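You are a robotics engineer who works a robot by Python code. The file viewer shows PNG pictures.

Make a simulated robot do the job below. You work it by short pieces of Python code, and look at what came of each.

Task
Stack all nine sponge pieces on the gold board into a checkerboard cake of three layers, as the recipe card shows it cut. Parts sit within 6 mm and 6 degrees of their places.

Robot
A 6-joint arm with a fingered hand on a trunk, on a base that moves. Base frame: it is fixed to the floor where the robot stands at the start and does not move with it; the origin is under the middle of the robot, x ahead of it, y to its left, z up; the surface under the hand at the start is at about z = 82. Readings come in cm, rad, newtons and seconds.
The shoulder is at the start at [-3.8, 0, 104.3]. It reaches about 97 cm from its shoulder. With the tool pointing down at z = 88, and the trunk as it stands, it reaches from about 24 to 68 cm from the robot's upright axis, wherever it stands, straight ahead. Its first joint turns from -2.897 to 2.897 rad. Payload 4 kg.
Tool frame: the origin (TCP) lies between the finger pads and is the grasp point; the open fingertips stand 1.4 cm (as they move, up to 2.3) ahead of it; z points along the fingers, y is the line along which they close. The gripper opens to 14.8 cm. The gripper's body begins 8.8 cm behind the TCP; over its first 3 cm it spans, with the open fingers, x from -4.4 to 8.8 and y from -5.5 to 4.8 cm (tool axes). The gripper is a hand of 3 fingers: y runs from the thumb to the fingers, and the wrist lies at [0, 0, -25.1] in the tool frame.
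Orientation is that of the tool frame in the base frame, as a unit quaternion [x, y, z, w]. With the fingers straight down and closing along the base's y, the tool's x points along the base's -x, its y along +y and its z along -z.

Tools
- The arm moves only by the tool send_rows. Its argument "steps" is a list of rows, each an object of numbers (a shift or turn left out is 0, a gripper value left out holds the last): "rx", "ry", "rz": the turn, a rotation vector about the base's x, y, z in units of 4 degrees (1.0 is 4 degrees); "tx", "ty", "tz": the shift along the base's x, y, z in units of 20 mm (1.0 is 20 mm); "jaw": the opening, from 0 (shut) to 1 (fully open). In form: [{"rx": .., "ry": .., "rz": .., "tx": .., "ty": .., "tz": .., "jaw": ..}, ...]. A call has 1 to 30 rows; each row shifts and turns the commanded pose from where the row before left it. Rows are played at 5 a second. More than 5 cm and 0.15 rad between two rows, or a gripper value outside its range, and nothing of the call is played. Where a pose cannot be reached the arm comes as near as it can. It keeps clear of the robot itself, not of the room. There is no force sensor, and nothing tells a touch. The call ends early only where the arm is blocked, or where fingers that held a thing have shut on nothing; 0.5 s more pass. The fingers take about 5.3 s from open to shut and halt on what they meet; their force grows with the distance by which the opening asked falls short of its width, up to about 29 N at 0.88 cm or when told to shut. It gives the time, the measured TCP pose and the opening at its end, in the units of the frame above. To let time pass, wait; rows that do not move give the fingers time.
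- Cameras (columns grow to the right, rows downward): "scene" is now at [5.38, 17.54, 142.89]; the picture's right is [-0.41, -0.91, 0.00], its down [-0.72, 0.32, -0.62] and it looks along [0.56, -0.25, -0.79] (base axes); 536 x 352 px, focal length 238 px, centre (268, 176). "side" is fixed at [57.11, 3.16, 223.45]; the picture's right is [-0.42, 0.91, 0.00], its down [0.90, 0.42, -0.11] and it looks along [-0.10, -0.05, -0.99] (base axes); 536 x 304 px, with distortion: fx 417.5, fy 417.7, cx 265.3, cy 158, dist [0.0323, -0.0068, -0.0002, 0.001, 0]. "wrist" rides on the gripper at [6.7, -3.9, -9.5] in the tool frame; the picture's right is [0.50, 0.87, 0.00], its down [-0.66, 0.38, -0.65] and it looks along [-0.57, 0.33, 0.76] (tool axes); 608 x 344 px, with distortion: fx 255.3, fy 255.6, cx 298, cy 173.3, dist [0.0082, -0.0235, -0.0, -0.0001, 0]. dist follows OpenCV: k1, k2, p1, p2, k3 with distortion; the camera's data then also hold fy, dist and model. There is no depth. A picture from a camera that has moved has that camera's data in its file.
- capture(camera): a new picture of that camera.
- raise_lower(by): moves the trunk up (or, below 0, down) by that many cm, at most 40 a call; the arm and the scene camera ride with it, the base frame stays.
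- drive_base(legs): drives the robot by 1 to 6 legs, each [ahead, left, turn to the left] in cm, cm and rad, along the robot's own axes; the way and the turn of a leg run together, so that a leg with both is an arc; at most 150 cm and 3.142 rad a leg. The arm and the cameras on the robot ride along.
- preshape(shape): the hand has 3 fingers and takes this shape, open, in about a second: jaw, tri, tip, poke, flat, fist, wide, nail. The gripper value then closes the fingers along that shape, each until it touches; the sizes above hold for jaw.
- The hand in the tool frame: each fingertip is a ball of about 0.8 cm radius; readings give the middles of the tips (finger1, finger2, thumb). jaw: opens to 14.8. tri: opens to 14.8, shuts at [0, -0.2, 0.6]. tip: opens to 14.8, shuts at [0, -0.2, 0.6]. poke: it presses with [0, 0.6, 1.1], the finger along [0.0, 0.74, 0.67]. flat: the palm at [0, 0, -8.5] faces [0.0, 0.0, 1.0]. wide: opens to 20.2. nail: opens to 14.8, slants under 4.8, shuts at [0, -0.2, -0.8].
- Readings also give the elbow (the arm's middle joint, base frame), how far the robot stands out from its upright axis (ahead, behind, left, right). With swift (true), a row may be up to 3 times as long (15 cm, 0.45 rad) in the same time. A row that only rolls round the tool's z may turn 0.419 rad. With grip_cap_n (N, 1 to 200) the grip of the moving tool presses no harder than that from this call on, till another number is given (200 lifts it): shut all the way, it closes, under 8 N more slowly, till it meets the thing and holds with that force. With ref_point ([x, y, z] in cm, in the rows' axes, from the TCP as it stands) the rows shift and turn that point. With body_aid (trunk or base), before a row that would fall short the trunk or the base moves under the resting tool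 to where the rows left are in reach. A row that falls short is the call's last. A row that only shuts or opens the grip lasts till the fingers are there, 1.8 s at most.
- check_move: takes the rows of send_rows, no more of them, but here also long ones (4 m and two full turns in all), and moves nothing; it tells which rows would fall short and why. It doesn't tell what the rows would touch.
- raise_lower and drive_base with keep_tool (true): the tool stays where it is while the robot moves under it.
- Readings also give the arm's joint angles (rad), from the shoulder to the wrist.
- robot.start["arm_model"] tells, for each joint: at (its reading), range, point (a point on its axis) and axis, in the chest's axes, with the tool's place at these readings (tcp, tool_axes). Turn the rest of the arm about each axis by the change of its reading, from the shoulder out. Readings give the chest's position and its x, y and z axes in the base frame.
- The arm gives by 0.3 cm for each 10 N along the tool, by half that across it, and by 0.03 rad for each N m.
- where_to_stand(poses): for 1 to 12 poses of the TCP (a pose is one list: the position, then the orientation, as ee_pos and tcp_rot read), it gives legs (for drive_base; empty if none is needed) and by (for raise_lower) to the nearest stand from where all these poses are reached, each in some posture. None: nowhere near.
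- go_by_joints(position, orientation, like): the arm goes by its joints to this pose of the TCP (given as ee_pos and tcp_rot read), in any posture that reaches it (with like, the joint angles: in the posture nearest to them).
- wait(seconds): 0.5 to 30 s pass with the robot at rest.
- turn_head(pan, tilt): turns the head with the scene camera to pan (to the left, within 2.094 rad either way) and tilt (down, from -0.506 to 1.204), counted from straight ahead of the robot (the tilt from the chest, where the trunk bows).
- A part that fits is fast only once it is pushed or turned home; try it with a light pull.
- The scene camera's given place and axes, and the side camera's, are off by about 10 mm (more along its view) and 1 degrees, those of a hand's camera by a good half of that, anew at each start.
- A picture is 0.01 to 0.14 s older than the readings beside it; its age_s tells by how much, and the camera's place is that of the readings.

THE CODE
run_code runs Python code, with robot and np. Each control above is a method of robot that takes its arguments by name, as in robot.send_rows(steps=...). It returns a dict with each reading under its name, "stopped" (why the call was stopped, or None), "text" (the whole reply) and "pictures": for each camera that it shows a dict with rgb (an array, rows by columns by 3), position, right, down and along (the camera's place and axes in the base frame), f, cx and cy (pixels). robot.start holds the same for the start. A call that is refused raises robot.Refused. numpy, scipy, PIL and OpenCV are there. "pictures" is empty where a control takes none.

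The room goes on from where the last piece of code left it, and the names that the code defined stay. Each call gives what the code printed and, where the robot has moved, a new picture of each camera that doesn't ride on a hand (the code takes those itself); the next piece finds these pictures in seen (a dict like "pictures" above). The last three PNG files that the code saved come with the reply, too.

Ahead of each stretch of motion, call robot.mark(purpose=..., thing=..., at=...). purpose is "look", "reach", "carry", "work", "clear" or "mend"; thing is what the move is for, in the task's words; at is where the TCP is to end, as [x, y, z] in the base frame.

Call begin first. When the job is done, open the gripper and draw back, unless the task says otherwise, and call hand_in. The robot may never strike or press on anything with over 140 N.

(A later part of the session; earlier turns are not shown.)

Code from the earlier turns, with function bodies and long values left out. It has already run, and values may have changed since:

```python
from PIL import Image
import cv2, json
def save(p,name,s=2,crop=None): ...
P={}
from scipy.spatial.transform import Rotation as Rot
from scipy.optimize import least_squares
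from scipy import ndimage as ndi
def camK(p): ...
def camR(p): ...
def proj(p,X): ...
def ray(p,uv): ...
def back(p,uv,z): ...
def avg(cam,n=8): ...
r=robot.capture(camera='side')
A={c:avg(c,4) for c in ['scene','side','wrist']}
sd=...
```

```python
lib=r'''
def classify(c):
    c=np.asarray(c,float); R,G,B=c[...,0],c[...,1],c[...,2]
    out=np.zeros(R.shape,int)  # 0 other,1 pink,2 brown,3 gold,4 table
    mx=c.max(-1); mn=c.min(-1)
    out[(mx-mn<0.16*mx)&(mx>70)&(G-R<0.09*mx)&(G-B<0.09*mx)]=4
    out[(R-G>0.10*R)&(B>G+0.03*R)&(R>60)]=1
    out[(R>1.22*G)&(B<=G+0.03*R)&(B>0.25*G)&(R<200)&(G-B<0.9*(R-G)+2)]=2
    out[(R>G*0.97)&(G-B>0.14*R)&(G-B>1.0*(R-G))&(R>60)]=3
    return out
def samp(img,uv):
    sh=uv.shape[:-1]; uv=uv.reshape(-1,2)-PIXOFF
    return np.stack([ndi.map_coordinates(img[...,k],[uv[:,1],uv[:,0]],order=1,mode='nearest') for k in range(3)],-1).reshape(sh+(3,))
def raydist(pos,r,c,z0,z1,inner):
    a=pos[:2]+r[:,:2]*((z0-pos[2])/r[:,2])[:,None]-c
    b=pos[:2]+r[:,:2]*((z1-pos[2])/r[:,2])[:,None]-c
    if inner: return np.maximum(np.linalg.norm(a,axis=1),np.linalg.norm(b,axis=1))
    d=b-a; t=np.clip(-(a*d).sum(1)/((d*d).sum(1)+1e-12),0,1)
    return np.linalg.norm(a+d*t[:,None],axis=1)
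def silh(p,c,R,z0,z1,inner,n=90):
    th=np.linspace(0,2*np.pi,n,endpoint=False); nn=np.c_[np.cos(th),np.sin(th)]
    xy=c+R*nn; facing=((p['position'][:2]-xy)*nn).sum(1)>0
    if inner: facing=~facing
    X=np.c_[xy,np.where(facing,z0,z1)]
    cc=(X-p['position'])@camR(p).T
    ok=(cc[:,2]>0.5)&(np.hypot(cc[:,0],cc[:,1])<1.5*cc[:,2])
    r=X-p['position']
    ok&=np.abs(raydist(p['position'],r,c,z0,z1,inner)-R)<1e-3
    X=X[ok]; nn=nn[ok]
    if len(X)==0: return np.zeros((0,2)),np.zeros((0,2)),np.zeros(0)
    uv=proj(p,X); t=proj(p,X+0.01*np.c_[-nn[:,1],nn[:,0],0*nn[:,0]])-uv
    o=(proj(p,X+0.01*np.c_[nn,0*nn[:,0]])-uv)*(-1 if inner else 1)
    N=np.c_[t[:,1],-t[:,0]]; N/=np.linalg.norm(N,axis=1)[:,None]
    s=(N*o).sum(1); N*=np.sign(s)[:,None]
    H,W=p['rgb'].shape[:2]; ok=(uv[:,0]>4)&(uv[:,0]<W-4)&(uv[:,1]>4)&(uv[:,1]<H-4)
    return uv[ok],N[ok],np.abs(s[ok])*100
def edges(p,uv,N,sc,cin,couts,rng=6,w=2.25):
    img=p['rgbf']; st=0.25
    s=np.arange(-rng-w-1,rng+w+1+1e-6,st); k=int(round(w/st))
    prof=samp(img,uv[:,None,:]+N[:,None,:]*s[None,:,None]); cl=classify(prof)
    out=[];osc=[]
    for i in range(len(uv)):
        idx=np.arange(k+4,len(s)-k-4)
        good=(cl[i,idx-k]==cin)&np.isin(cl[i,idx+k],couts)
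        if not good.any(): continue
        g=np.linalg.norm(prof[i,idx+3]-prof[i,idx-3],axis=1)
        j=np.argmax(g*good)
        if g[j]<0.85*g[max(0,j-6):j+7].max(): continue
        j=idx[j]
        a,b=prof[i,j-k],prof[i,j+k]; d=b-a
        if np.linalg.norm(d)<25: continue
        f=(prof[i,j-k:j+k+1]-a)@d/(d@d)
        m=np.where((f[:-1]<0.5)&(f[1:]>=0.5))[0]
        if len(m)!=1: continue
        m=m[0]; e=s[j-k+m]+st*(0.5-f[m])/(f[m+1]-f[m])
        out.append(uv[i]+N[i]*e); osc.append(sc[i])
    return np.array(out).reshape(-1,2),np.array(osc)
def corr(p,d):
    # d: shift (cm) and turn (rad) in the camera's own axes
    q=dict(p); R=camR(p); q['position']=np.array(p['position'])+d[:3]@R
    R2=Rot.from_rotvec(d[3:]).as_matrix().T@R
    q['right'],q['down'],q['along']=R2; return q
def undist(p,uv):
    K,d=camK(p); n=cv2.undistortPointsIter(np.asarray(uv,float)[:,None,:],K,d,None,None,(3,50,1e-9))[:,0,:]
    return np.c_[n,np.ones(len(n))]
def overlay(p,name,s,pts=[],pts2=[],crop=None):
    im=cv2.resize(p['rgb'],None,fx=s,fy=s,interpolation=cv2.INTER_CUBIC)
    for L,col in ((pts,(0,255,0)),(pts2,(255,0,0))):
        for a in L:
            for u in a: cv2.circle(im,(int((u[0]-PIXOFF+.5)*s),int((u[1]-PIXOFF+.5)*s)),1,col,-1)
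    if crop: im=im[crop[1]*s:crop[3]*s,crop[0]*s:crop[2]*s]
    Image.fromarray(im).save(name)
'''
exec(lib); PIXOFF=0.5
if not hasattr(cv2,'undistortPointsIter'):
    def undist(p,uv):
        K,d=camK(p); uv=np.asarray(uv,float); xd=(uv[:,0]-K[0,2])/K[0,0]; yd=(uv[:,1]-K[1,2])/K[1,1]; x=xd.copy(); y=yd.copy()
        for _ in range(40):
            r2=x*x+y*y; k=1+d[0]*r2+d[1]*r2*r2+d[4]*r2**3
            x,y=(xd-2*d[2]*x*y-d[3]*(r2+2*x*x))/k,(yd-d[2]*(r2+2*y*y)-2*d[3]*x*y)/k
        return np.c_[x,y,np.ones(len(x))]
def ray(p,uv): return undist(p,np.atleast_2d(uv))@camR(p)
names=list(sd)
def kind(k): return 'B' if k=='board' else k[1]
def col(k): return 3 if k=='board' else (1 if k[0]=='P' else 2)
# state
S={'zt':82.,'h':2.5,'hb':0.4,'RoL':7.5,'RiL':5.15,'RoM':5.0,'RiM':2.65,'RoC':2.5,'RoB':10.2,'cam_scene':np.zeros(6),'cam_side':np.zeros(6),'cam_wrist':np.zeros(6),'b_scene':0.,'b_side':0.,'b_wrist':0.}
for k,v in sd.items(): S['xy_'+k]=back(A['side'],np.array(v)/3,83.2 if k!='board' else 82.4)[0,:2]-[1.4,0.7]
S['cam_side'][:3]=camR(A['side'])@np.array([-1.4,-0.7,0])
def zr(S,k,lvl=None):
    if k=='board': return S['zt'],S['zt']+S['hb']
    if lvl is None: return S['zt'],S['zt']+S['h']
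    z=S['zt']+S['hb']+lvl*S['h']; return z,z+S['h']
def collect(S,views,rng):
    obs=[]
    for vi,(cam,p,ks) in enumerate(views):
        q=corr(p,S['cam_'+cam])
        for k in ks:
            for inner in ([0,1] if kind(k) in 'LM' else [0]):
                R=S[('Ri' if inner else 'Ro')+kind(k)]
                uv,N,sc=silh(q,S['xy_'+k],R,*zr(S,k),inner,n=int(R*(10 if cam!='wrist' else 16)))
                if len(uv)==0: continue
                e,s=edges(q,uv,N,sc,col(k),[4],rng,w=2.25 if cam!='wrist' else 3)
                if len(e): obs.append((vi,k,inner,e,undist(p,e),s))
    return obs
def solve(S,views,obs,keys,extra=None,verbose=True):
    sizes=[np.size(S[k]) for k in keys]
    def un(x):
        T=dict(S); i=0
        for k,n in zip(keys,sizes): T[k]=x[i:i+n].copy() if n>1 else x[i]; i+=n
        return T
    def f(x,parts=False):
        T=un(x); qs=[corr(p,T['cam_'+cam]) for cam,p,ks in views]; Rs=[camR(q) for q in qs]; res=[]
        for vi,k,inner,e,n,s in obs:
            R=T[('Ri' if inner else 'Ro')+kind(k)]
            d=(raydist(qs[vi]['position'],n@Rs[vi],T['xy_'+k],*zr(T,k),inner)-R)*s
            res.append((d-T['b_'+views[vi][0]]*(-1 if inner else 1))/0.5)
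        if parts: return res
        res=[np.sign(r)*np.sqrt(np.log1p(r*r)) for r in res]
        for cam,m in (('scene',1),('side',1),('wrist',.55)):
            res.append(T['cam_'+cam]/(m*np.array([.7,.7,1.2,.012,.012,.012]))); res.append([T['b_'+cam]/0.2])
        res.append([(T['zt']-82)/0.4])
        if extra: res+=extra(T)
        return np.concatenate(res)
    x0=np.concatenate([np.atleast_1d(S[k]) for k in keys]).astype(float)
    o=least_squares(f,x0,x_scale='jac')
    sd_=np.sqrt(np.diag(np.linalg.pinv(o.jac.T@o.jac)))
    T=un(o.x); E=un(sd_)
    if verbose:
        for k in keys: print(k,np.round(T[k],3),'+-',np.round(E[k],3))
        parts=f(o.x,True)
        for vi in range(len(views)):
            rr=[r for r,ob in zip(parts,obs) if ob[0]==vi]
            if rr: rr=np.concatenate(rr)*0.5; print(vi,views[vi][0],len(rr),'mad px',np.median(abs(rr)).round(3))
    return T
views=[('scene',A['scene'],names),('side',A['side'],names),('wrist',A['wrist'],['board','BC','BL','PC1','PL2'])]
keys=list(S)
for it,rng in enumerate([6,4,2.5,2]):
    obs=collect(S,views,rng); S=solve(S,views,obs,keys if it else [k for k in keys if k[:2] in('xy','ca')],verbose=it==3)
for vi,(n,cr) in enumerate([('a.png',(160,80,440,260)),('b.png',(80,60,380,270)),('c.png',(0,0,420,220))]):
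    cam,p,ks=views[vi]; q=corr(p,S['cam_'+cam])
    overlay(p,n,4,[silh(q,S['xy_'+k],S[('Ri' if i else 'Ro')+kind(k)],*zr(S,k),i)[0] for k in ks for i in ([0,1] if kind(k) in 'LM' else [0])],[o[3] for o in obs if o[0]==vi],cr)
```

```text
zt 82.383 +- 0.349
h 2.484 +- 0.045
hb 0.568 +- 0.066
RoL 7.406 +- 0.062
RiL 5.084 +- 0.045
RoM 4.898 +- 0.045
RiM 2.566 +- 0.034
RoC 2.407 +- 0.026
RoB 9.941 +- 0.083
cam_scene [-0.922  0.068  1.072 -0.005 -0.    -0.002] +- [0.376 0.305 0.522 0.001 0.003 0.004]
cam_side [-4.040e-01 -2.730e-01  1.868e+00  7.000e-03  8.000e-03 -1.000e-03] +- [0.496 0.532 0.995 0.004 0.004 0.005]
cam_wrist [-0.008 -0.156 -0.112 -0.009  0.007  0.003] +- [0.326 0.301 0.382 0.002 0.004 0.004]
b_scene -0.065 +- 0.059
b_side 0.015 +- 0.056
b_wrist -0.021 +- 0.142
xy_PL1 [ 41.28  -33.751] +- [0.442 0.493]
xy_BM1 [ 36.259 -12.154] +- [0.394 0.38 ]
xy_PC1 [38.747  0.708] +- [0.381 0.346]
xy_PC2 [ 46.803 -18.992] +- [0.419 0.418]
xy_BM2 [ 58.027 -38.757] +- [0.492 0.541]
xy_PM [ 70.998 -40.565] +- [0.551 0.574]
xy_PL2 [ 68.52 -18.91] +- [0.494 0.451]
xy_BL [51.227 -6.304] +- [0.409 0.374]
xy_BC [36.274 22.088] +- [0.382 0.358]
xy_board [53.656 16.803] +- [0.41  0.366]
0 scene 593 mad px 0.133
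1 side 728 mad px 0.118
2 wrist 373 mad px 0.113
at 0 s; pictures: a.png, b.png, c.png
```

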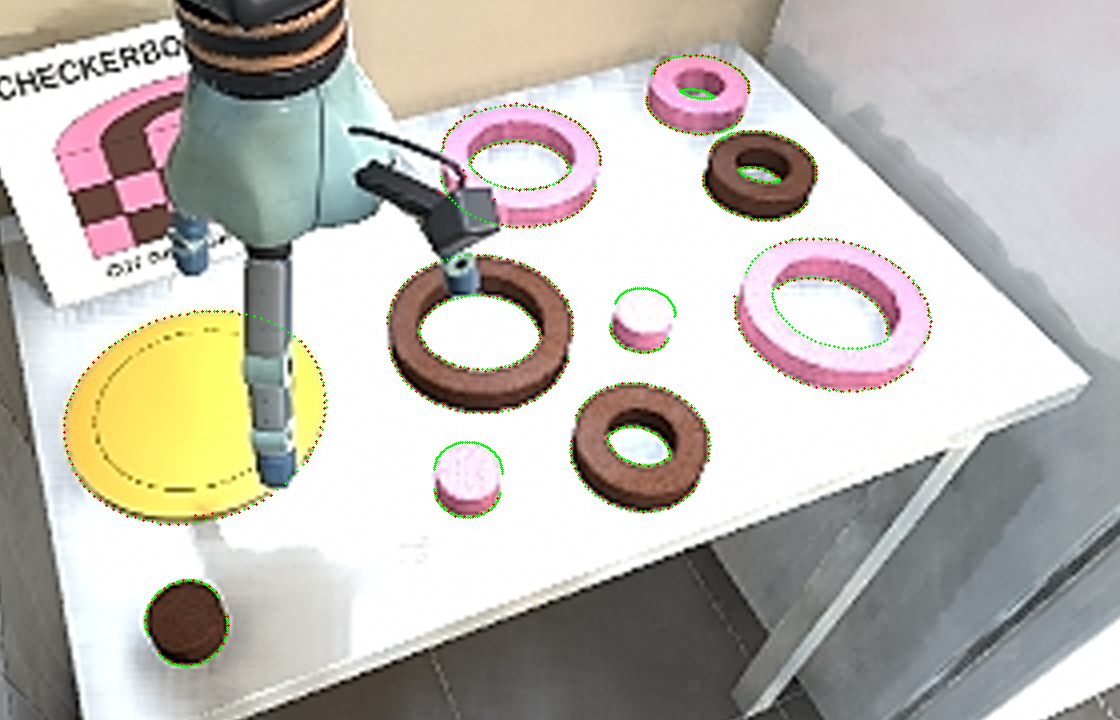

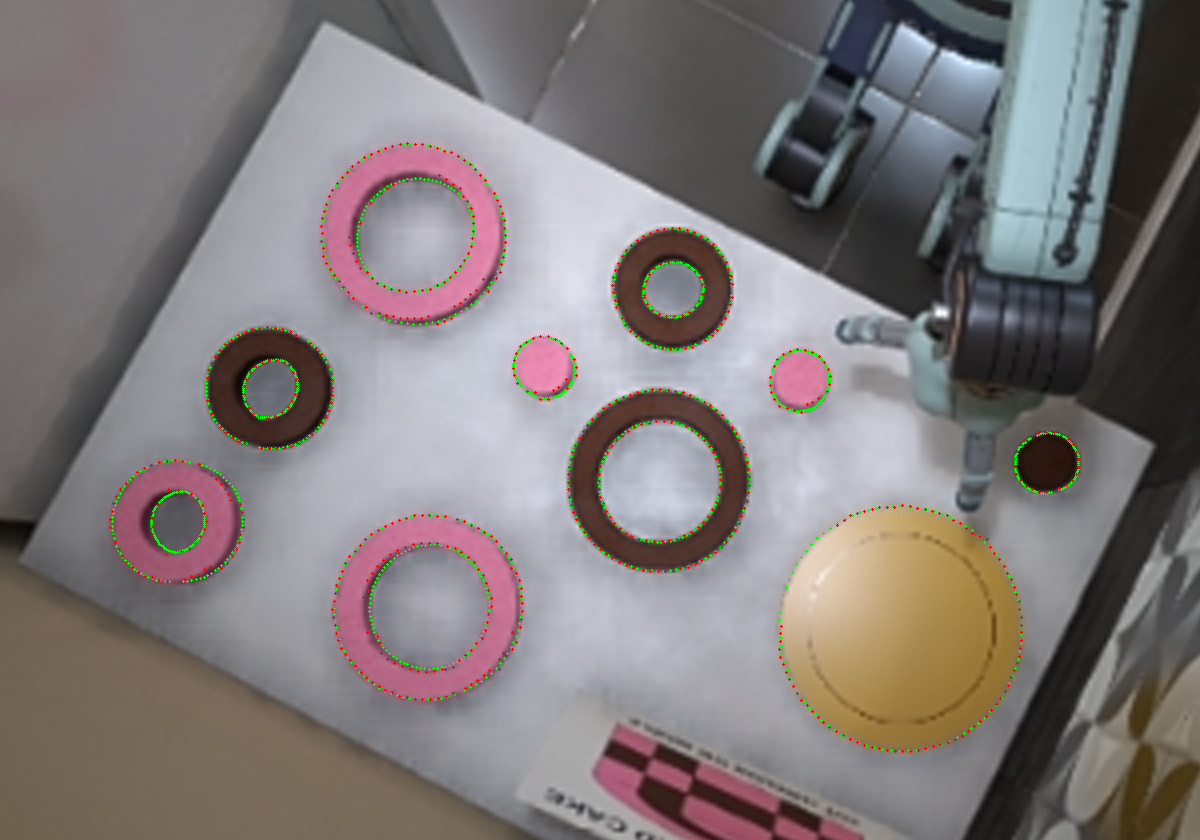

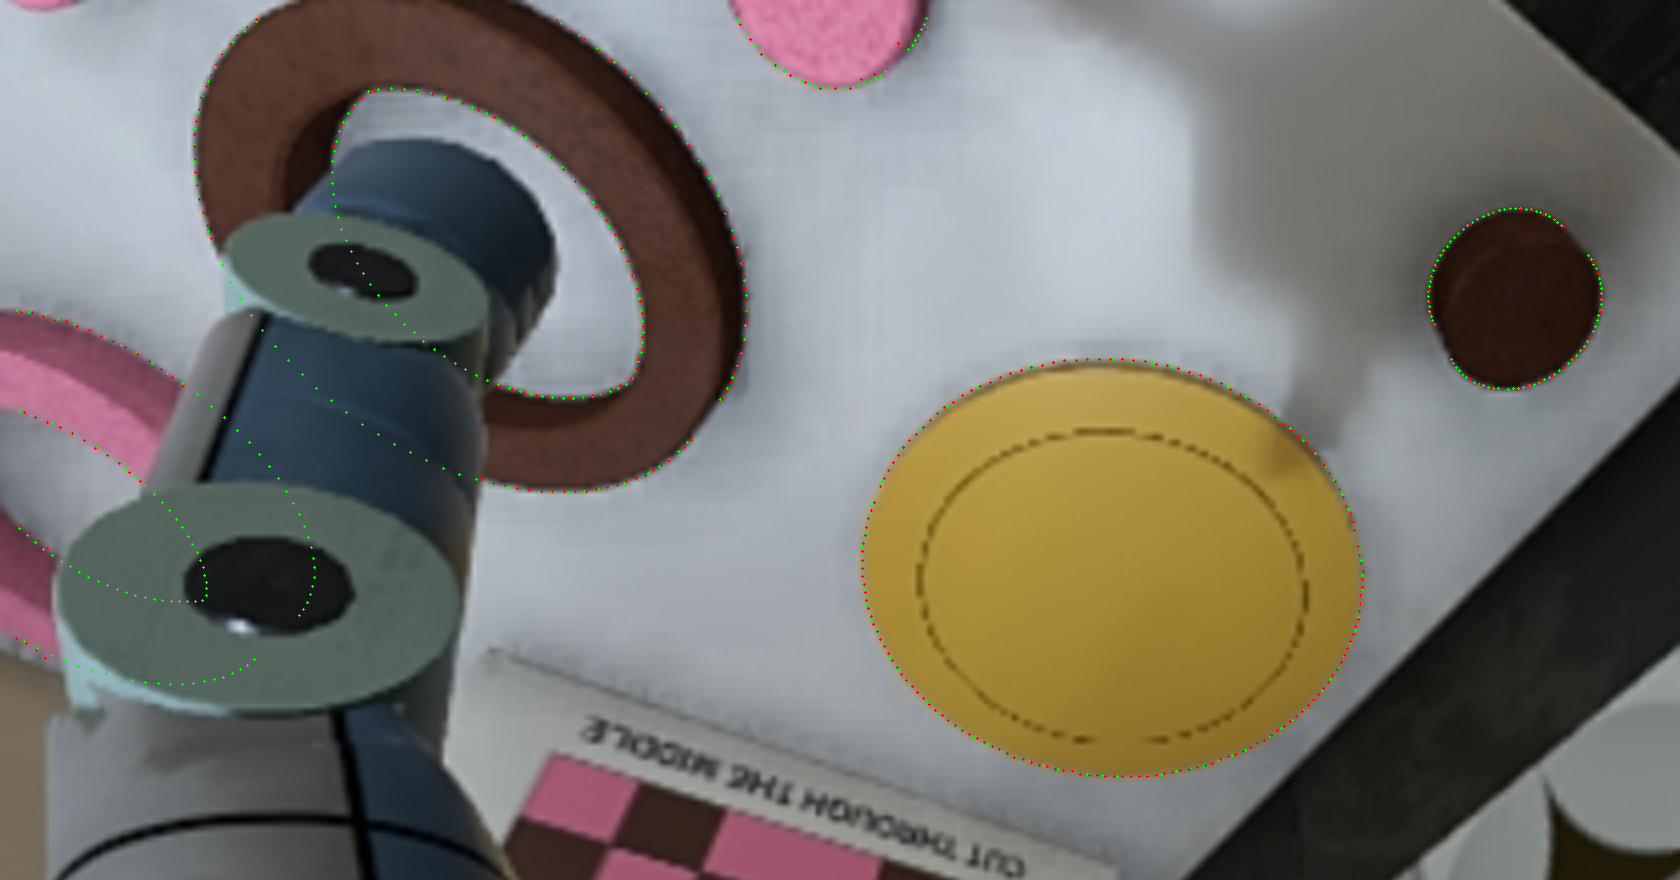

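```python
Q={c:corr(A[c],S['cam_'+c]) for c in A}
def tri(*ob):
    M=np.zeros((3,3));b=np.zeros(3)
    for p,uv in ob:
        r=ray(p,uv)[0]; r/=np.linalg.norm(r); W=np.eye(3)-np.outer(r,r); M+=W; b+=W@p['position']
    X=np.linalg.solve(M,b); return X.round(2),[np.linalg.norm(proj(p,X)[0]-uv).round(1) for p,uv in ob]
a=lambda *v:np.array(v)/3
print('card TL',tri((Q['scene'],a(451,292)),(Q['wrist'],a(770,985)),(Q['side'],a(920,908))))
print('card BL',tri((Q['scene'],a(523,472)),(Q['wrist'],a(836,652)),(Q['side'],a(922,808))))
print('card TR',back(Q['side'],a(627,775),97))
print('floor/wall right',back(Q['scene'],a(1135,835),0),back(Q['scene'],a(1000,660),0))
print('floor/wall left',back(Q['scene'],a(700,1050),0),back(Q['scene'],a(672,935),0),back(Q['side'],a(1190,165),0),back(Q['side'],a(1066,410),0))
for v in [(485,197),(1105,513),(254,602)]: print(back(Q['side'],np.array(v)/3,82.3).round(1))
def quat(yaw): return (Rot.from_euler('z',yaw,degrees=True)*Rot.from_quat([0,1,0,0])).as_quat()
poses=[list(S['xy_'+k])+[84]+list(quat(0)) for k in names]+[list(S['xy_board'])+[97]+list(quat(0)),list(S['xy_PM'])+[92]+list(quat(0))]
poses=[[float(x) for x in p] for p in poses]
r=robot.where_to_stand(poses=poses); print(r['text'])
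for k,p in zip(names,poses):
    print(k,robot.where_to_stand(poses=[p])['text'])
    d=(np.array(p[:3])-robot.start['ee_pos'])/2
    print('   ',robot.check_move(steps=[dict(tx=d[0],ty=d[1],tz=d[2])])['text'])
```

```text
card TL (array([ 75.33,  24.81, 101.47]), [np.float64(0.8), np.float64(0.9), np.float64(0.6)])
card BL (array([68.66, 24.57, 82.71]), [np.float64(0.6), np.float64(0.5), np.float64(0.5)])
card TR [[76.76165104 -5.09756852 97.        ]]
floor/wall right [[ 14.50600354 -54.29622465   0.        ]] [[ 55.86356431 -51.60477187   0.        ]]
floor/wall left [[16.93297872 31.51136906  0.        ]] [[34.32821453 30.67886301  0.        ]] [[-49.7112908   34.12534139   0.        ]] [[ 1.40388062 31.98039546  0.        ]]
[[ 27.8 -49.1  82.3]]
[[30.8 29.7 82.3]]
[[ 79.6 -51.2  82.3]]
legs: [[15.0, -15.0, 0.0]]
by: -10.0
PL1 legs: []
by: 0.0
    every row is in reach
fingertips at the last pose, as now bent (base frame): [[34.2, -29.6, 83.4], [48.4, -29.6, 83.4], [41.3, -41.9, 83.4]]
BM1 legs: []
by: 0.0
    every row is in reach
fingertips at the last pose, as now bent (base frame): [[29.1, -8.0, 83.4], [43.3, -8.0, 83.4], [36.2, -20.3, 83.4]]
PC1 legs: []
by: 0.0
    every row is in reach
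fingertips at the last pose, as now bent (base frame): [[31.6, 4.8, 83.4], [45.8, 4.8, 83.4], [38.7, -7.5, 83.4]]
PC2 legs: []
by: 0.0
    every row is in reach
fingertips at the last pose, as now bent (base frame): [[39.7, -14.9, 83.4], [53.9, -14.9, 83.4], [46.8, -27.2, 83.4]]
BM2 legs: [[15.0, -7.5, 0.0]]
by: 0.0
    would fall short: row 1 (row 1: the arm is stretched; short by 0.9 cm and 0.0 rad; the last pose is in reach with the trunk moved by 5.0 cm; with body_aid the robot looks for a place from which the rows are in reach)
fingertips at the last pose, as now bent (base frame): [[50.9, -34.6, 83.4], [65.1, -34.6, 83.4], [58.0, -46.9, 83.4]]
PM legs: [[22.5, -15.0, 0.0]]
by: 0.0
    would fall short: row 1 (row 1: the arm is stretched; short by 16.8 cm and 0.0 rad; no clear posture reaches the last pose from here; it does with the base 14.1 cm ahead and -14.1 to the left; with body_aid the robot looks for a place from which the rows are in reach)
fingertips at the last pose, as now bent (base frame): [[63.9, -36.4, 83.4], [78.1, -36.4, 83.4], [71.0, -48.7, 83.4]]
PL2 legs: [[15.0, -15.0, 0.0]]
by: 0.0
    would fall short: row 1 (row 1: the arm is stretched; short by 3.4 cm and 0.0 rad; no clear posture reaches the last pose from here; it does with the base 10.0 cm ahead and 0.0 to the left; it does with the tool turned by [0.0, -0.524, 0.0] rad about the base axes; with body_aid the robot looks for a place from which the rows are in reach)
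fingertips at the last pose, as now bent (base frame): [[61.4, -14.8, 83.4], [75.6, -14.8, 83.4], [68.5, -27.1, 83.4]]
BL legs: []
by: 0.0
    every row is in reach
fingertips at the last pose, as now bent (base frame): [[44.1, -2.2, 83.4], [58.3, -2.2, 83.4], [51.2, -14.5, 83.4]]
BC legs: []
by: 0.0
    every row is in reach
fingertips at the last pose, as now bent (base frame): [[29.1, 26.2, 83.4], [43.3, 26.2, 83.4], [36.2, 13.9, 83.4]]
board legs: []
by: 10.0
    every row is in reach
fingertips at the last pose, as now bent (base frame): [[46.5, 20.9, 83.4], [60.7, 20.9, 83.4], [53.6, 8.6, 83.4]]
at 0 s; pictures: scene, side
```

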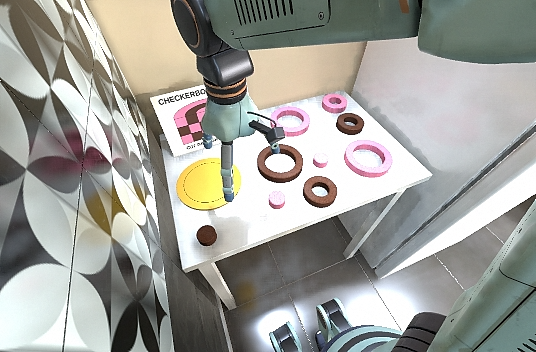

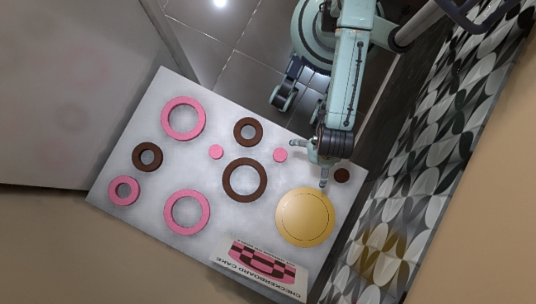

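```python
for z in (0,20,30,40,60,80,100): print(z,proj(Q['side'],[0.28,0,z])*3)
print('wheel R',tri((Q['scene'],a(995,925)),(Q['side'],a(845,300))))
print('wheel L',tri((Q['scene'],a(850,1000)),(Q['side'],a(965,345))))
th=np.linspace(0,6.28,120)
def circ(c,R,z): return np.c_[c[0]+R*np.cos(th),c[1]+R*np.sin(th),z+0*th]
for z in (20,30,40,50,60): print(z,back(Q['scene'],[a(1100,980),a(990,1025),a(1200,995)],z).round(1).tolist(),back(Q['side'],[a(872,90),a(920,185),a(990,213),a(1155,50)],z).round(1).tolist())
save(A['side'],'a.png',8,(250,0,440,140))
save(A['scene'],'b.png',5,(240,200,536,352))
```

```text
0 [[906.23531863 329.98629083]]
20 [[917.85463847 301.87474505]]
30 [[924.55027324 285.67896473]]
40 [[931.96343022 267.75056533]]
60 [[949.46073388 225.44631808]]
80 [[971.7395695  171.60590057]]
100 [[1001.08174419  100.736265  ]]
wheel R (array([10.8 , -9.61, 42.62]), [np.float64(0.5), np.float64(0.4)])
wheel L (array([10.68,  9.66, 46.  ]), [np.float64(1.9), np.float64(1.5)])
20 [[-0.5, -26.1, 20.0], [1.5, -8.5, 20.0], [-7.8, -38.0, 20.0]] [[-29.4, -22.1, 20.0], [-17.9, -7.9, 20.0], [-18.5, 4.6, 20.0], [-55.9, 18.1, 20.0]]
30 [[0.1, -22.5, 30.0], [1.9, -6.3, 30.0], [-6.7, -33.4, 30.0]] [[-25.1, -20.8, 30.0], [-14.2, -7.4, 30.0], [-14.8, 4.5, 30.0], [-50.3, 17.3, 30.0]]
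40 [[0.6, -18.8, 40.0], [2.3, -4.1, 40.0], [-5.5, -28.8, 40.0]] [[-20.9, -19.6, 40.0], [-10.5, -6.9, 40.0], [-11.0, 4.4, 40.0], [-44.7, 16.5, 40.0]]
50 [[1.2, -15.2, 50.0], [2.7, -2.0, 50.0], [-4.4, -24.2, 50.0]] [[-16.6, -18.4, 50.0], [-6.8, -6.4, 50.0], [-7.3, 4.3, 50.0], [-39.2, 15.8, 50.0]]
60 [[1.7, -11.6, 60.0], [3.1, 0.2, 60.0], [-3.2, -19.6, 60.0]] [[-12.3, -17.2, 60.0], [-3.1, -5.8, 60.0], [-3.6, 4.2, 60.0], [-33.6, 15.0, 60.0]]
at 0 s; pictures: a.png, b.png
```

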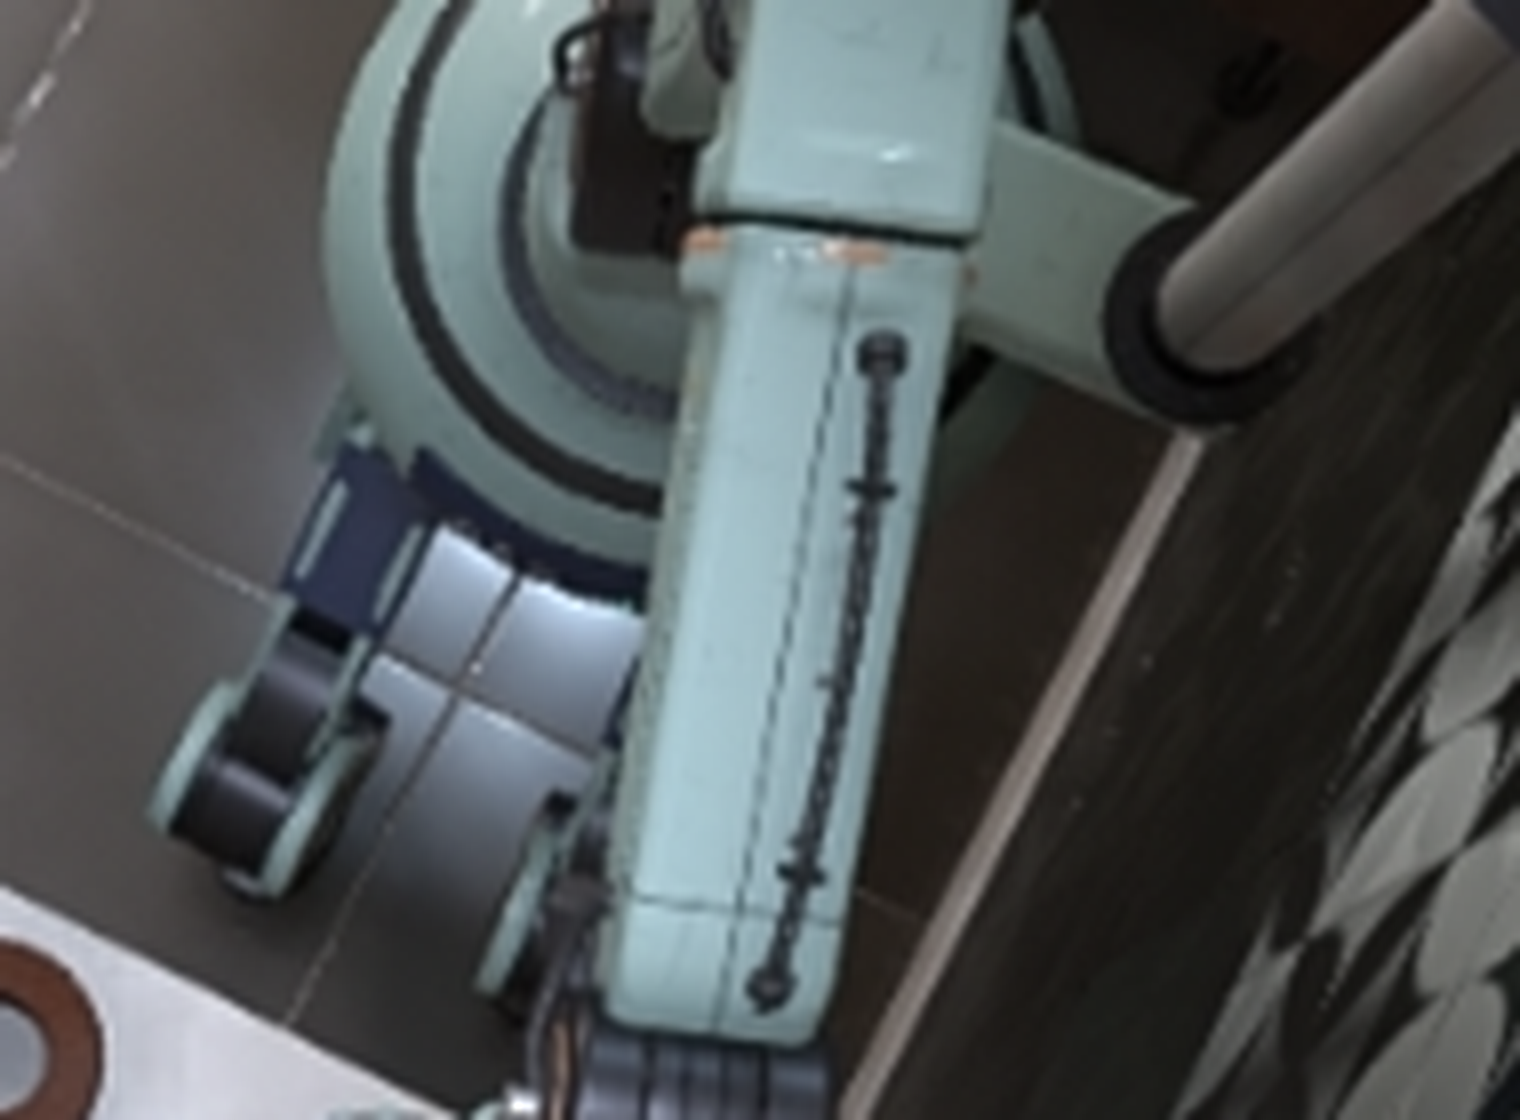

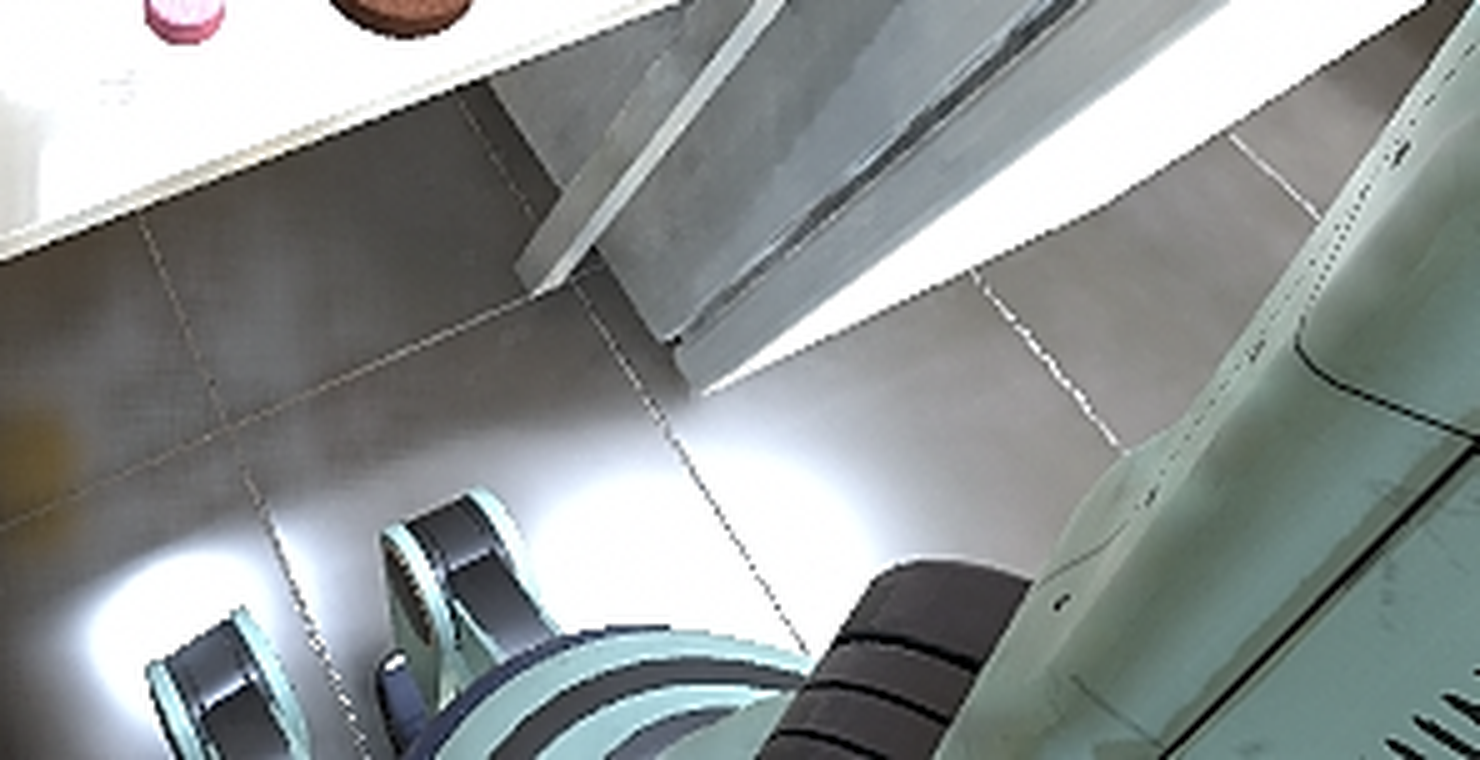

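```python
AM=robot.start['arm_model']
pts=np.array(AM['point']);axs=np.array(AM['axis']);q0=np.array(AM['at']);rngs=np.array(AM['range'])
def fk(q,cp,cR):
    p=np.array(AM['tcp']);R=np.array(AM['tool_axes']).T
    for i in range(6,-1,-1):
        if i==2: continue
        M=Rot.from_rotvec(axs[i]/np.linalg.norm(axs[i])*(q[i]-q0[i])).as_matrix()
        p=M@(p-pts[i])+pts[i];R=M@R
    return cp+cR@p,cR@R
cp0=np.array(robot.start['chest position']);cR0=np.array(robot.start['chest axes']).T
print(fk(q0,cp0,cR0))
fr=[0,1,3,4,5,6]
def ik(p,yaw,cp,cR=cR0):
    Rt=Rot.from_quat(quat(yaw)).as_matrix()
    def f(x):
        q=np.zeros(7);q[fr]=x;pp,R=fk(q,cp,cR)
        return np.r_[pp-p,50*Rot.from_matrix(R@Rt.T).as_rotvec()]
    o=least_squares(f,q0[fr],bounds=(rngs[fr,0],rngs[fr,1])); return o.x.round(2),np.linalg.norm(o.fun).round(2)
for b in [(12,-19),(13,-18),(15,-15),(14,-20)]:
    print(b)
    for k in ['BM1','PC1','PM','board','PL1','PC2']:
        print('  ',k,[ik(np.r_[S['xy_'+k],z],0,cp0+[b[0],b[1],0]) for z in (84.3,95)])
```

```text
(array([ 38.14215 ,  10.97    , 106.839535]), array([[-1.00005135e+00, -1.16450000e-04,  9.83500000e-05],
       [-1.00000000e-04,  1.00000000e+00,  0.00000000e+00],
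       [-9.83500000e-05, -8.02500000e-05, -1.00005135e+00]]))
(12, -19)
   BM1 [(array([-0.25,  0.05,  2.52, -0.12,  0.39, -1.21]), np.float64(0.0)), (array([-0.27, -0.23,  2.41, -0.07,  0.79, -1.26]), np.float64(0.0))]
   PC1 [(array([-0.6 ,  0.2 ,  2.29, -0.21,  0.5 , -0.8 ]), np.float64(0.0)), (array([-0.63, -0.02,  2.2 , -0.15,  0.83, -0.85]), np.float64(0.0))]
   PM [(array([ 0.34,  0.83,  1.02,  0.07,  1.12, -1.94]), np.float64(0.0)), (array([ 0.35,  0.74,  0.9 ,  0.06,  1.34, -1.93]), np.float64(0.0))]
   board [(array([-0.69,  0.63,  1.49, -0.15,  0.88, -0.8 ]), np.float64(0.0)), (array([-0.71,  0.49,  1.4 , -0.13,  1.11, -0.81]), np.float64(0.0))]
   PL1 [(array([ 0.44,  0.19,  2.3 ,  0.16,  0.5 , -2.14]), np.float64(0.0)), (array([ 0.46, -0.04,  2.2 ,  0.11,  0.82, -2.1 ]), np.float64(0.0))]
   PC2 [(array([-0.  ,  0.21,  2.22, -0.  ,  0.53, -1.57]), np.float64(0.0)), (array([-0.  , -0.  ,  2.13, -0.  ,  0.84, -1.57]), np.float64(0.0))]
(13, -18)
   BM1 [(array([-0.22,  0.03,  2.56, -0.11,  0.38, -1.25]), np.float64(0.0)), (array([-0.24, -0.26,  2.44, -0.06,  0.78, -1.29]), np.float64(0.0))]
   PC1 [(array([-0.59,  0.18,  2.34, -0.22,  0.48, -0.8 ]), np.float64(0.0)), (array([-0.62, -0.06,  2.24, -0.14,  0.82, -0.86]), np.float64(0.0))]
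   PM [(array([ 0.36,  0.81,  1.06,  0.07,  1.1 , -1.96]), np.float64(0.0)), (array([ 0.37,  0.71,  0.94,  0.07,  1.32, -1.95]), np.float64(0.0))]
   board [(array([-0.68,  0.6 ,  1.56, -0.15,  0.85, -0.79]), np.float64(0.0)), (array([-0.71,  0.46,  1.47, -0.13,  1.08, -0.81]), np.float64(0.0))]
   PL1 [(array([ 0.48,  0.18,  2.31,  0.18,  0.49, -2.2 ]), np.float64(0.0)), (array([ 0.5 , -0.05,  2.22,  0.12,  0.82, -2.15]), np.float64(0.0))]
   PC2 [(array([ 0.03,  0.2 ,  2.25,  0.01,  0.51, -1.61]), np.float64(0.0)), (array([ 0.03, -0.03,  2.16,  0.01,  0.83, -1.6 ]), np.float64(0.0))]
(15, -15)
   BM1 [(array([-0.12,  0.01,  2.57, -0.05,  0.4 , -1.4 ]), np.float64(1.97)), (array([-0.13, -0.33,  2.51, -0.03,  0.79, -1.42]), np.float64(0.0))]
   PC1 [(array([-0.54,  0.12,  2.44, -0.22,  0.44, -0.84]), np.float64(0.0)), (array([-0.58, -0.14,  2.33, -0.14,  0.8 , -0.91]), np.float64(0.0))]
   PM [(array([ 0.42,  0.79,  1.11,  0.08,  1.07, -2.02]), np.float64(0.0)), (array([ 0.43,  0.69,  1.  ,  0.08,  1.29, -2.02]), np.float64(0.0))]
   board [(array([-0.66,  0.52,  1.7 , -0.16,  0.78, -0.8 ]), np.float64(0.0)), (array([-0.69,  0.37,  1.61, -0.13,  1.02, -0.82]), np.float64(0.0))]
   PL1 [(array([ 0.58,  0.19,  2.32,  0.21,  0.49, -2.33]), np.float64(0.0)), (array([ 0.61, -0.05,  2.22,  0.14,  0.82, -2.27]), np.float64(0.0))]
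   PC2 [(array([ 0.12,  0.17,  2.31,  0.05,  0.49, -1.73]), np.float64(0.0)), (array([ 0.12, -0.07,  2.21,  0.03,  0.82, -1.71]), np.float64(0.0))]
(14, -20)
   BM1 [(array([-0.31,  0.03,  2.57, -0.15,  0.38, -1.13]), np.float64(0.21)), (array([-0.33, -0.27,  2.46, -0.08,  0.79, -1.18]), np.float64(0.0))]
   PC1 [(array([-0.65,  0.19,  2.33, -0.24,  0.49, -0.72]), np.float64(0.0)), (array([-0.69, -0.04,  2.23, -0.16,  0.82, -0.78]), np.float64(0.0))]
   PM [(array([ 0.34,  0.76,  1.16,  0.07,  1.04, -1.94]), np.float64(0.0)), (array([ 0.35,  0.65,  1.06,  0.06,  1.26, -1.93]), np.float64(0.0))]
   board [(array([-0.72,  0.61,  1.53, -0.16,  0.86, -0.75]), np.float64(0.0)), (array([-0.75,  0.47,  1.45, -0.14,  1.09, -0.77]), np.float64(0.0))]
   PL1 [(array([ 0.44,  0.15,  2.37,  0.17,  0.47, -2.15]), np.float64(0.0)), (array([ 0.46, -0.09,  2.27,  0.11,  0.81, -2.1 ]), np.float64(0.0))]
   PC2 [(array([-0.03,  0.18,  2.28, -0.01,  0.5 , -1.53]), np.float64(0.0)), (array([-0.03, -0.05,  2.19, -0.01,  0.82, -1.54]), np.float64(0.0))]
at 0 s; pictures: none, as the robot has not moved
```

```python
robot.mark(purpose='reach',thing='pink sponge core for the bottom layer',at=[46.8,-19.0,84.3])
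r=robot.drive_base(legs=[[11,-18,0]]); print(r['text'])
B={c:avg(c,6 if c!='wrist' else 16) for c in ['scene','side','wrist']}
print({k:v for k,v in B['wrist'].items() if k[:3]!='rgb'})
save(B['wrist'],'c.png',2)
last=r
```

```text
t: 2.5
ee_pos: [49.09, -6.88, 106.93]
tcp_rot: [-0.002, 1.0, 0.0, 0.0]
grip_width: 14.79
shape: jaw
fingertips: [[7.14, 4.05, 0.68], [-7.11, 4.13, 0.58], [-0.01, -8.18, 0.58]]
joint angles: [-0.295, -0.017, 0.0, 1.777, -0.056, 1.21, -1.262]
elbow: [17.03, -16.89, 140.81]
trunk travel left (down, up): [-19.4, 12.3]
robot x, y, heading: [10.94, -18.16, 0.01]
stands out: [46.4, 31.0, 35.5, 26.0]
chest position: [4.2, -17.94, 104.96]
chest axes: [[0.9835, 0.003, -0.181], [-0.003, 1.0, 0.0002], [0.181, 0.0004, 0.9835]]
head pan, tilt: [-0.422, 0.904]
{'position': array([ 42.28, -10.72, 116.36]), 'right': array([-0.5036,  0.864 ,  0.0015]), 'down': array([0.6544, 0.3803, 0.6535]), 'along': array([ 0.564,  0.33 , -0.757]), 'f': 255.3, 'cx': 298.0, 'cy': 173.3, 'fy': 255.6, 'dist': array([ 0.0082, -0.0235, -0.    , -0.0001,  0.    ]), 'model': 'radial', 'age_s': 0.044, 'std': np.float64(4.423944598579913), 'ee': None, 'q': None, 'tips': None}
at 2 s; pictures: scene, side, c.png
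```

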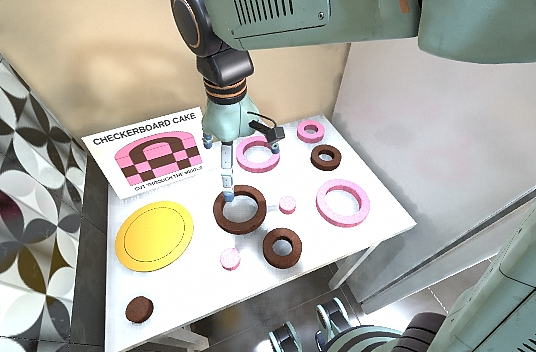

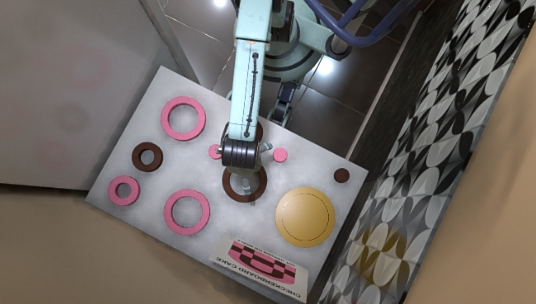

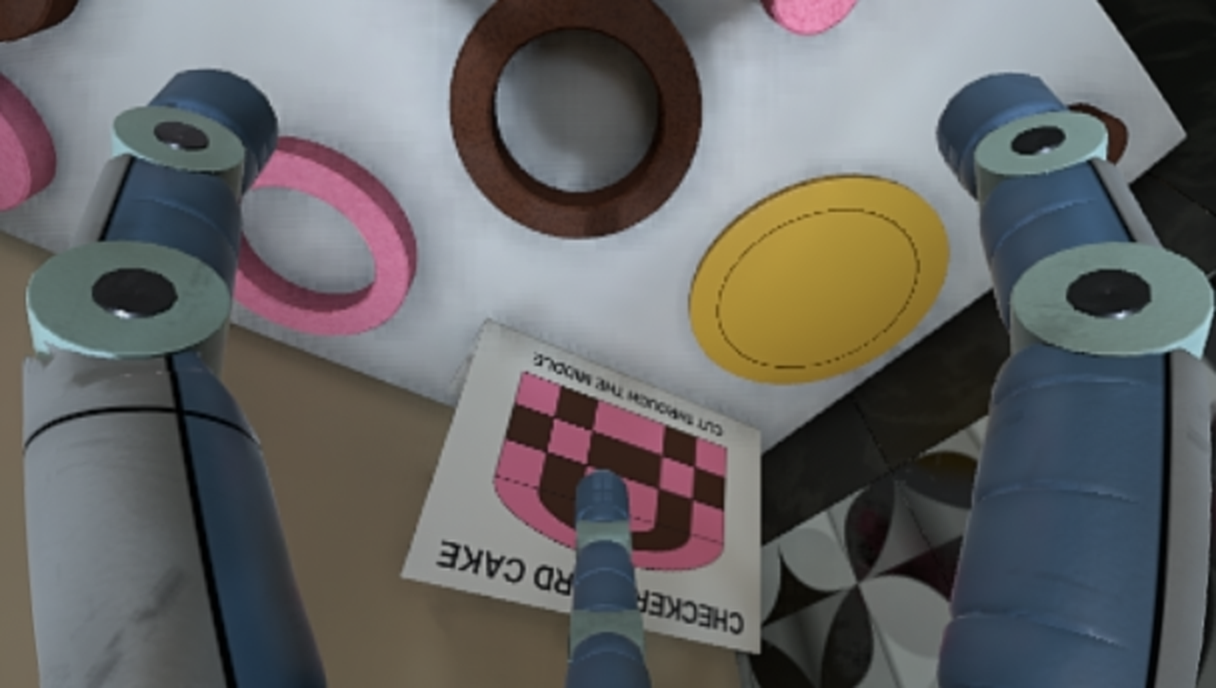

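```python
def vcam(T,views,vi):
    cam,p,ks=views[vi]
    return corr(p,T['cam_'+cam]+T.get('v_%d'%vi,np.zeros(6)))
def collect(S,views,rng,only=None):
    obs=[]
    for vi,(cam,p,ks) in enumerate(views):
        if only is not None and vi not in only: continue
        q=vcam(S,views,vi)
        for k in ks:
            for inner in ([0,1] if kind(k) in 'LM' else [0]):
                R=S[('Ri' if inner else 'Ro')+kind(k)]
                uv,N,sc=silh(q,S['xy_'+k],R,*zr(S,k),inner,n=int(R*(10 if cam!='wrist' else 16)))
                if len(uv)==0: continue
                e,s=edges(q,uv,N,sc,col(k),[4],rng,w=2.25 if cam!='wrist' else 3)
                if len(e): obs.append((vi,k,inner,e,undist(p,e),s))
    return obs
def solve(S,views,obs,keys,extra=None,verbose=True):
    sizes=[np.size(S[k]) for k in keys]
    def un(x):
        T=dict(S); i=0
        for k,n in zip(keys,sizes): T[k]=x[i:i+n].copy() if n>1 else x[i]; i+=n
        return T
    def f(x,parts=False):
        T=un(x); qs=[vcam(T,views,i) for i in range(len(views))]; Rs=[camR(q) for q in qs]; res=[]
        for vi,k,inner,e,n,s in obs:
            R=T[('Ri' if inner else 'Ro')+kind(k)]
            d=(raydist(qs[vi]['position'],n@Rs[vi],T['xy_'+k],*zr(T,k),inner)-R)*s
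            res.append((d-T['b_'+views[vi][0]]*(-1 if inner else 1))/0.5)
        if parts: return res
        res=[np.sign(r)*np.sqrt(np.log1p(r*r)) for r in res]
        for cam,m in (('scene',1),('side',1),('wrist',.55)):
            res.append(T['cam_'+cam]/(m*np.array([.7,.7,1.2,.012,.012,.012]))); res.append([T['b_'+cam]/0.2])
        for k in T:
            if k[:2]=='v_': res.append(T[k]/np.array([.05,.05,.05,.002,.002,.002])/(2 if views[int(k[2:])][0]=='scene' else 1))
        res.append([(T['zt']-82)/0.5])
        if extra: res+=extra(T)
        return np.concatenate(res)
    x0=np.concatenate([np.atleast_1d(S[k]) for k in keys]).astype(float)
    o=least_squares(f,x0,x_scale='jac',max_nfev=15,ftol=1e-5)
    sd_=np.sqrt(np.diag(np.linalg.pinv(o.jac.T@o.jac)))
    T=un(o.x); E=un(sd_)
    if verbose:
        for k in keys: print(k,np.round(T[k],3),'+-',np.round(E[k],3) if k[:2]!='v_' else '')
        parts=f(o.x,True)
        for vi in range(len(views)):
            rr=[r for r,ob in zip(parts,obs) if ob[0]==vi]
            if rr: rr=np.concatenate(rr)*0.5; print(vi,views[vi][0],len(rr),'mad px',np.median(abs(rr)).round(3))
    return T
np.set_printoptions(suppress=True,linewidth=160)
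views+=[('scene',B['scene'],names),('wrist',B['wrist'],['board','BL','PL2','PM','BM2','PC1','BC'])]
for i in (0,2,3,4): S['v_%d'%i]=np.zeros(6)
for it,rng in enumerate([4,2]):
    obs=collect(S,views,rng); S=solve(S,views,obs,list(S),verbose=it==1)
def clear(k,yaw,rt,rest):
    m=99
    for a_ in (30,150,270):
        t=S['xy_'+k]+rt*np.array([np.cos(np.radians(a_+yaw)),np.sin(np.radians(a_+yaw))])
        for o in rest:
            m=min(m,np.linalg.norm(t-S['xy_'+o])-S['Ro'+kind(o)]-0.9)
        m=min(m,30.5-t[1]-1.5,t[1]+51-1.5)
    return round(m,1)
order=['PC2','BM1','PL1','BC','PM','BL','PC1','BM2','PL2']
for i,k in enumerate(order):
    print(k,[(y,float(clear(k,y,S['Ro'+kind(k)]+2.0,order[i+1:]))) for y in (-45,-30,-15,0,15,30,45)])
```

```text
zt 82.31 +- 0.342
h 2.508 +- 0.03
hb 0.58 +- 0.045
RoL 7.462 +- 0.027
RiL 5.108 +- 0.022
RoM 4.943 +- 0.022
RiM 2.576 +- 0.022
RoC 2.428 +- 0.016
RoB 10.012 +- 0.037
cam_scene [-0.828 -0.08   0.88  -0.005 -0.003 -0.005] +- [0.36  0.312 0.405 0.003 0.003 0.004]
cam_side [-0.253 -0.436  1.11   0.005  0.006 -0.005] +- [0.453 0.506 0.492 0.003 0.003 0.003]
cam_wrist [-0.019 -0.087 -0.109 -0.009  0.007 -0.001] +- [0.322 0.303 0.396 0.002 0.002 0.003]
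b_scene -0.08 +- 0.051
b_side -0.013 +- 0.046
b_wrist -0.07 +- 0.113
xy_PL1 [ 41.674 -33.99 ] +- [0.389 0.357]
xy_BM1 [ 36.523 -12.281] +- [0.375 0.335]
xy_PC1 [38.974  0.69 ] +- [0.372 0.332]
xy_PC2 [ 47.16  -19.121] +- [0.38  0.343]
xy_BM2 [ 58.512 -38.986] +- [0.397 0.371]
xy_PM [ 71.606 -40.766] +- [0.41  0.382]
xy_PL2 [ 69.034 -18.991] +- [0.391 0.353]
xy_BL [51.552 -6.359] +- [0.375 0.336]
xy_BC [36.429 22.13 ] +- [0.376 0.34 ]
xy_board [53.946 16.87 ] +- [0.377 0.341]
v_0 [-0.012  0.032  0.004  0.     0.     0.   ] +- 
v_2 [-0.033  0.028 -0.006 -0.001  0.    -0.   ] +- 
v_3 [-0.005 -0.034  0.002 -0.001 -0.001 -0.001] +- 
v_4 [ 0.033 -0.029  0.005  0.001  0.     0.   ] +- 
0 scene 597 mad px 0.134
1 side 731 mad px 0.119
2 wrist 375 mad px 0.137
3 scene 631 mad px 0.137
4 wrist 491 mad px 0.126
PC2 [(-45, 1.8), (-30, 2.7), (-15, 2.5), (0, 2.2), (15, 1.4), (30, 0.8), (45, 0.7)]
BM1 [(-45, 3.0), (-30, 1.7), (-15, 0.9), (0, 1.0), (15, 1.8), (30, 3.2), (45, 3.0)]
PL1 [(-45, 2.3), (-30, 3.1), (-15, 4.9), (0, 6.0), (15, 6.4), (30, 6.7), (45, 4.4)]
BC [(-45, 2.6), (-30, 3.0), (-15, 3.7), (0, 4.7), (15, 3.7), (30, 3.0), (45, 2.6)]
PM [(-45, 3.8), (-30, 2.7), (-15, 2.0), (0, 1.4), (15, 0.5), (30, 0.6), (45, 1.5)]
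BL [(-45, 4.8), (-30, 4.6), (-15, 2.6), (0, 1.6), (15, 2.4), (30, 4.4), (45, 4.0)]
PC1 [(-45, 23.4), (-30, 24.0), (-15, 24.8), (0, 25.3), (15, 24.4), (30, 23.7), (45, 23.2)]
BM2 [(-45, 5.6), (-30, 4.5), (-15, 3.8), (0, 3.6), (15, 3.8), (30, 4.5), (45, 5.6)]
PL2 [(-45, 23.8), (-30, 22.3), (-15, 21.4), (0, 21.0), (15, 21.4), (30, 22.3), (45, 23.8)]
at 2 s; pictures: none, as the robot has not moved
```

```python
from scipy.interpolate import BSpline
cmd={'p':np.array(last['ee_pos'],float),'R':Rot.from_quat(last['tcp_rot']),'jaw':1.0}
def path_rows(ctrl,yaw=None,jaw=None,v=16.,nmin=2,Rt=None,jaw_from=0,jaw_to=None):
    # smooth B-spline from the commanded pose over the control points, eased in and out
    C=np.array([cmd['p']]+[np.array(c,float) for c in ctrl]); k=min(2,len(C)-1)
    t=np.r_[np.zeros(k),np.linspace(0,1,len(C)-k+1),np.ones(k)]
    D=BSpline(t,C,k)(np.linspace(0,1,600)); L=np.r_[0,np.cumsum(np.linalg.norm(np.diff(D,axis=0),axis=1))]
    if Rt is None: Rt=cmd['R'] if yaw is None else Rot.from_quat(quat(yaw))
    rv=(Rt*cmd['R'].inv()).as_rotvec()
    n=int(min(30,max(nmin,np.ceil(L[-1]/v*5),np.ceil(np.linalg.norm(rv)/0.08))))
    u=np.linspace(0,1,n+1); vel=np.minimum(1,np.minimum(np.linspace(0,1,401),np.linspace(1,0,401))/0.3); cs=np.r_[0,np.cumsum((vel[1:]+vel[:-1])/2)]
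    s=np.interp(u,np.linspace(0,1,401),cs/cs[-1])
    Pp=np.stack([np.interp(s*L[-1],L,D[:,i]) for i in range(3)],1); Pp[0]=C[0]; Pp[-1]=C[-1]
    sr=np.clip((s-0.05)/0.85,0,1) if L[-1]>8 else s
    rows=[]
    jt=n-1 if jaw_to is None else jaw_to
    for i in range(n):
        d=(Pp[i+1]-Pp[i])/2; w=np.degrees(rv*(sr[i+1]-sr[i]))/4
        row=dict(tx=d[0],ty=d[1],tz=d[2],rx=w[0],ry=w[1],rz=w[2])
        if jaw is not None and i>=jaw_from: row['jaw']=jaw
        rows.append({a:float(b) for a,b in row.items()})
    return rows,Pp,Rt
def move(ctrl,yaw=None,jaw=None,v=15.,nmin=2,Rt=None,jaw_from=0,**kw):
    global last
    rows,Pp,Rt=path_rows(ctrl,yaw,jaw,v,nmin,Rt,jaw_from)
    c=robot.check_move(steps=rows)['text']
    assert c.startswith('every row'),c
    r=robot.send_rows(steps=rows,**kw); last=r
    cmd['p']=Pp[-1].copy(); cmd['R']=Rt
    if jaw is not None: cmd['jaw']=jaw
    rep(r); return r
def rep(r):
    e=np.degrees((Rot.from_quat(r['tcp_rot'])*cmd['R'].inv()).as_rotvec())
    print('t',r['t'],'stopped',r['stopped'],'ee',r['ee_pos'],'err',(np.array(r['ee_pos'])-cmd['p']).round(2),'rot err deg',e.round(2),'w',r['grip_width'],'tips',r['fingertips'],'chest',r['chest position'])
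def snap(cam,n=None):
    p=avg(cam,n or (12 if cam=='wrist' else 4)); p['ee']=np.array(last['ee_pos']); p['q']=np.array(last['tcp_rot']); p['tips']=np.array(last['fingertips']); return p
x,y=S['xy_PC2']
robot.mark(purpose='reach',thing='pink sponge core for the bottom layer',at=[float(x),float(y),84.4])
move([[x,y,97],[x,y,89]],yaw=-15,jaw=7.6/14.8,nmin=13)
W=snap('wrist'); save(W,'c.png',3); print(last['text'])
```

```text
t 5.3 stopped None ee [47.17, -18.88, 89.05] err [0.01 0.24 0.05] rot err deg [0.01 0.11 0.07] w 7.53 tips [[3.92, 2.38, 0.64], [-3.87, 2.28, 0.59], [0.02, -4.57, 0.59]] chest [4.22, -17.95, 104.96]
t: 5.3
ee_pos: [47.17, -18.88, 89.05]
tcp_rot: [0.13, 0.992, 0.0, -0.001]
grip_width: 7.53
shape: jaw
fingertips: [[3.92, 2.38, 0.64], [-3.87, 2.28, 0.59], [0.02, -4.57, 0.59]]
joint angles: [0.031, 0.14, 0.0, 2.145, 0.01, 0.677, -1.347]
elbow: [22.62, -18.09, 138.6]
joints allow a turn about the tool's z of: [4.363, -1.571]
trunk travel left (down, up): [-19.4, 12.3]
robot x, y, heading: [10.96, -18.19, 0.01]
stands out: [43.8, 31.0, 35.5, 26.0]
chest position: [4.22, -17.95, 104.96]
chest axes: [[0.9835, 0.0029, -0.181], [-0.003, 1.0, 0.0], [0.181, 0.0006, 0.9835]]
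head pan, tilt: [-0.422, 0.904]
at 5 s; pictures: scene, side, c.png
```

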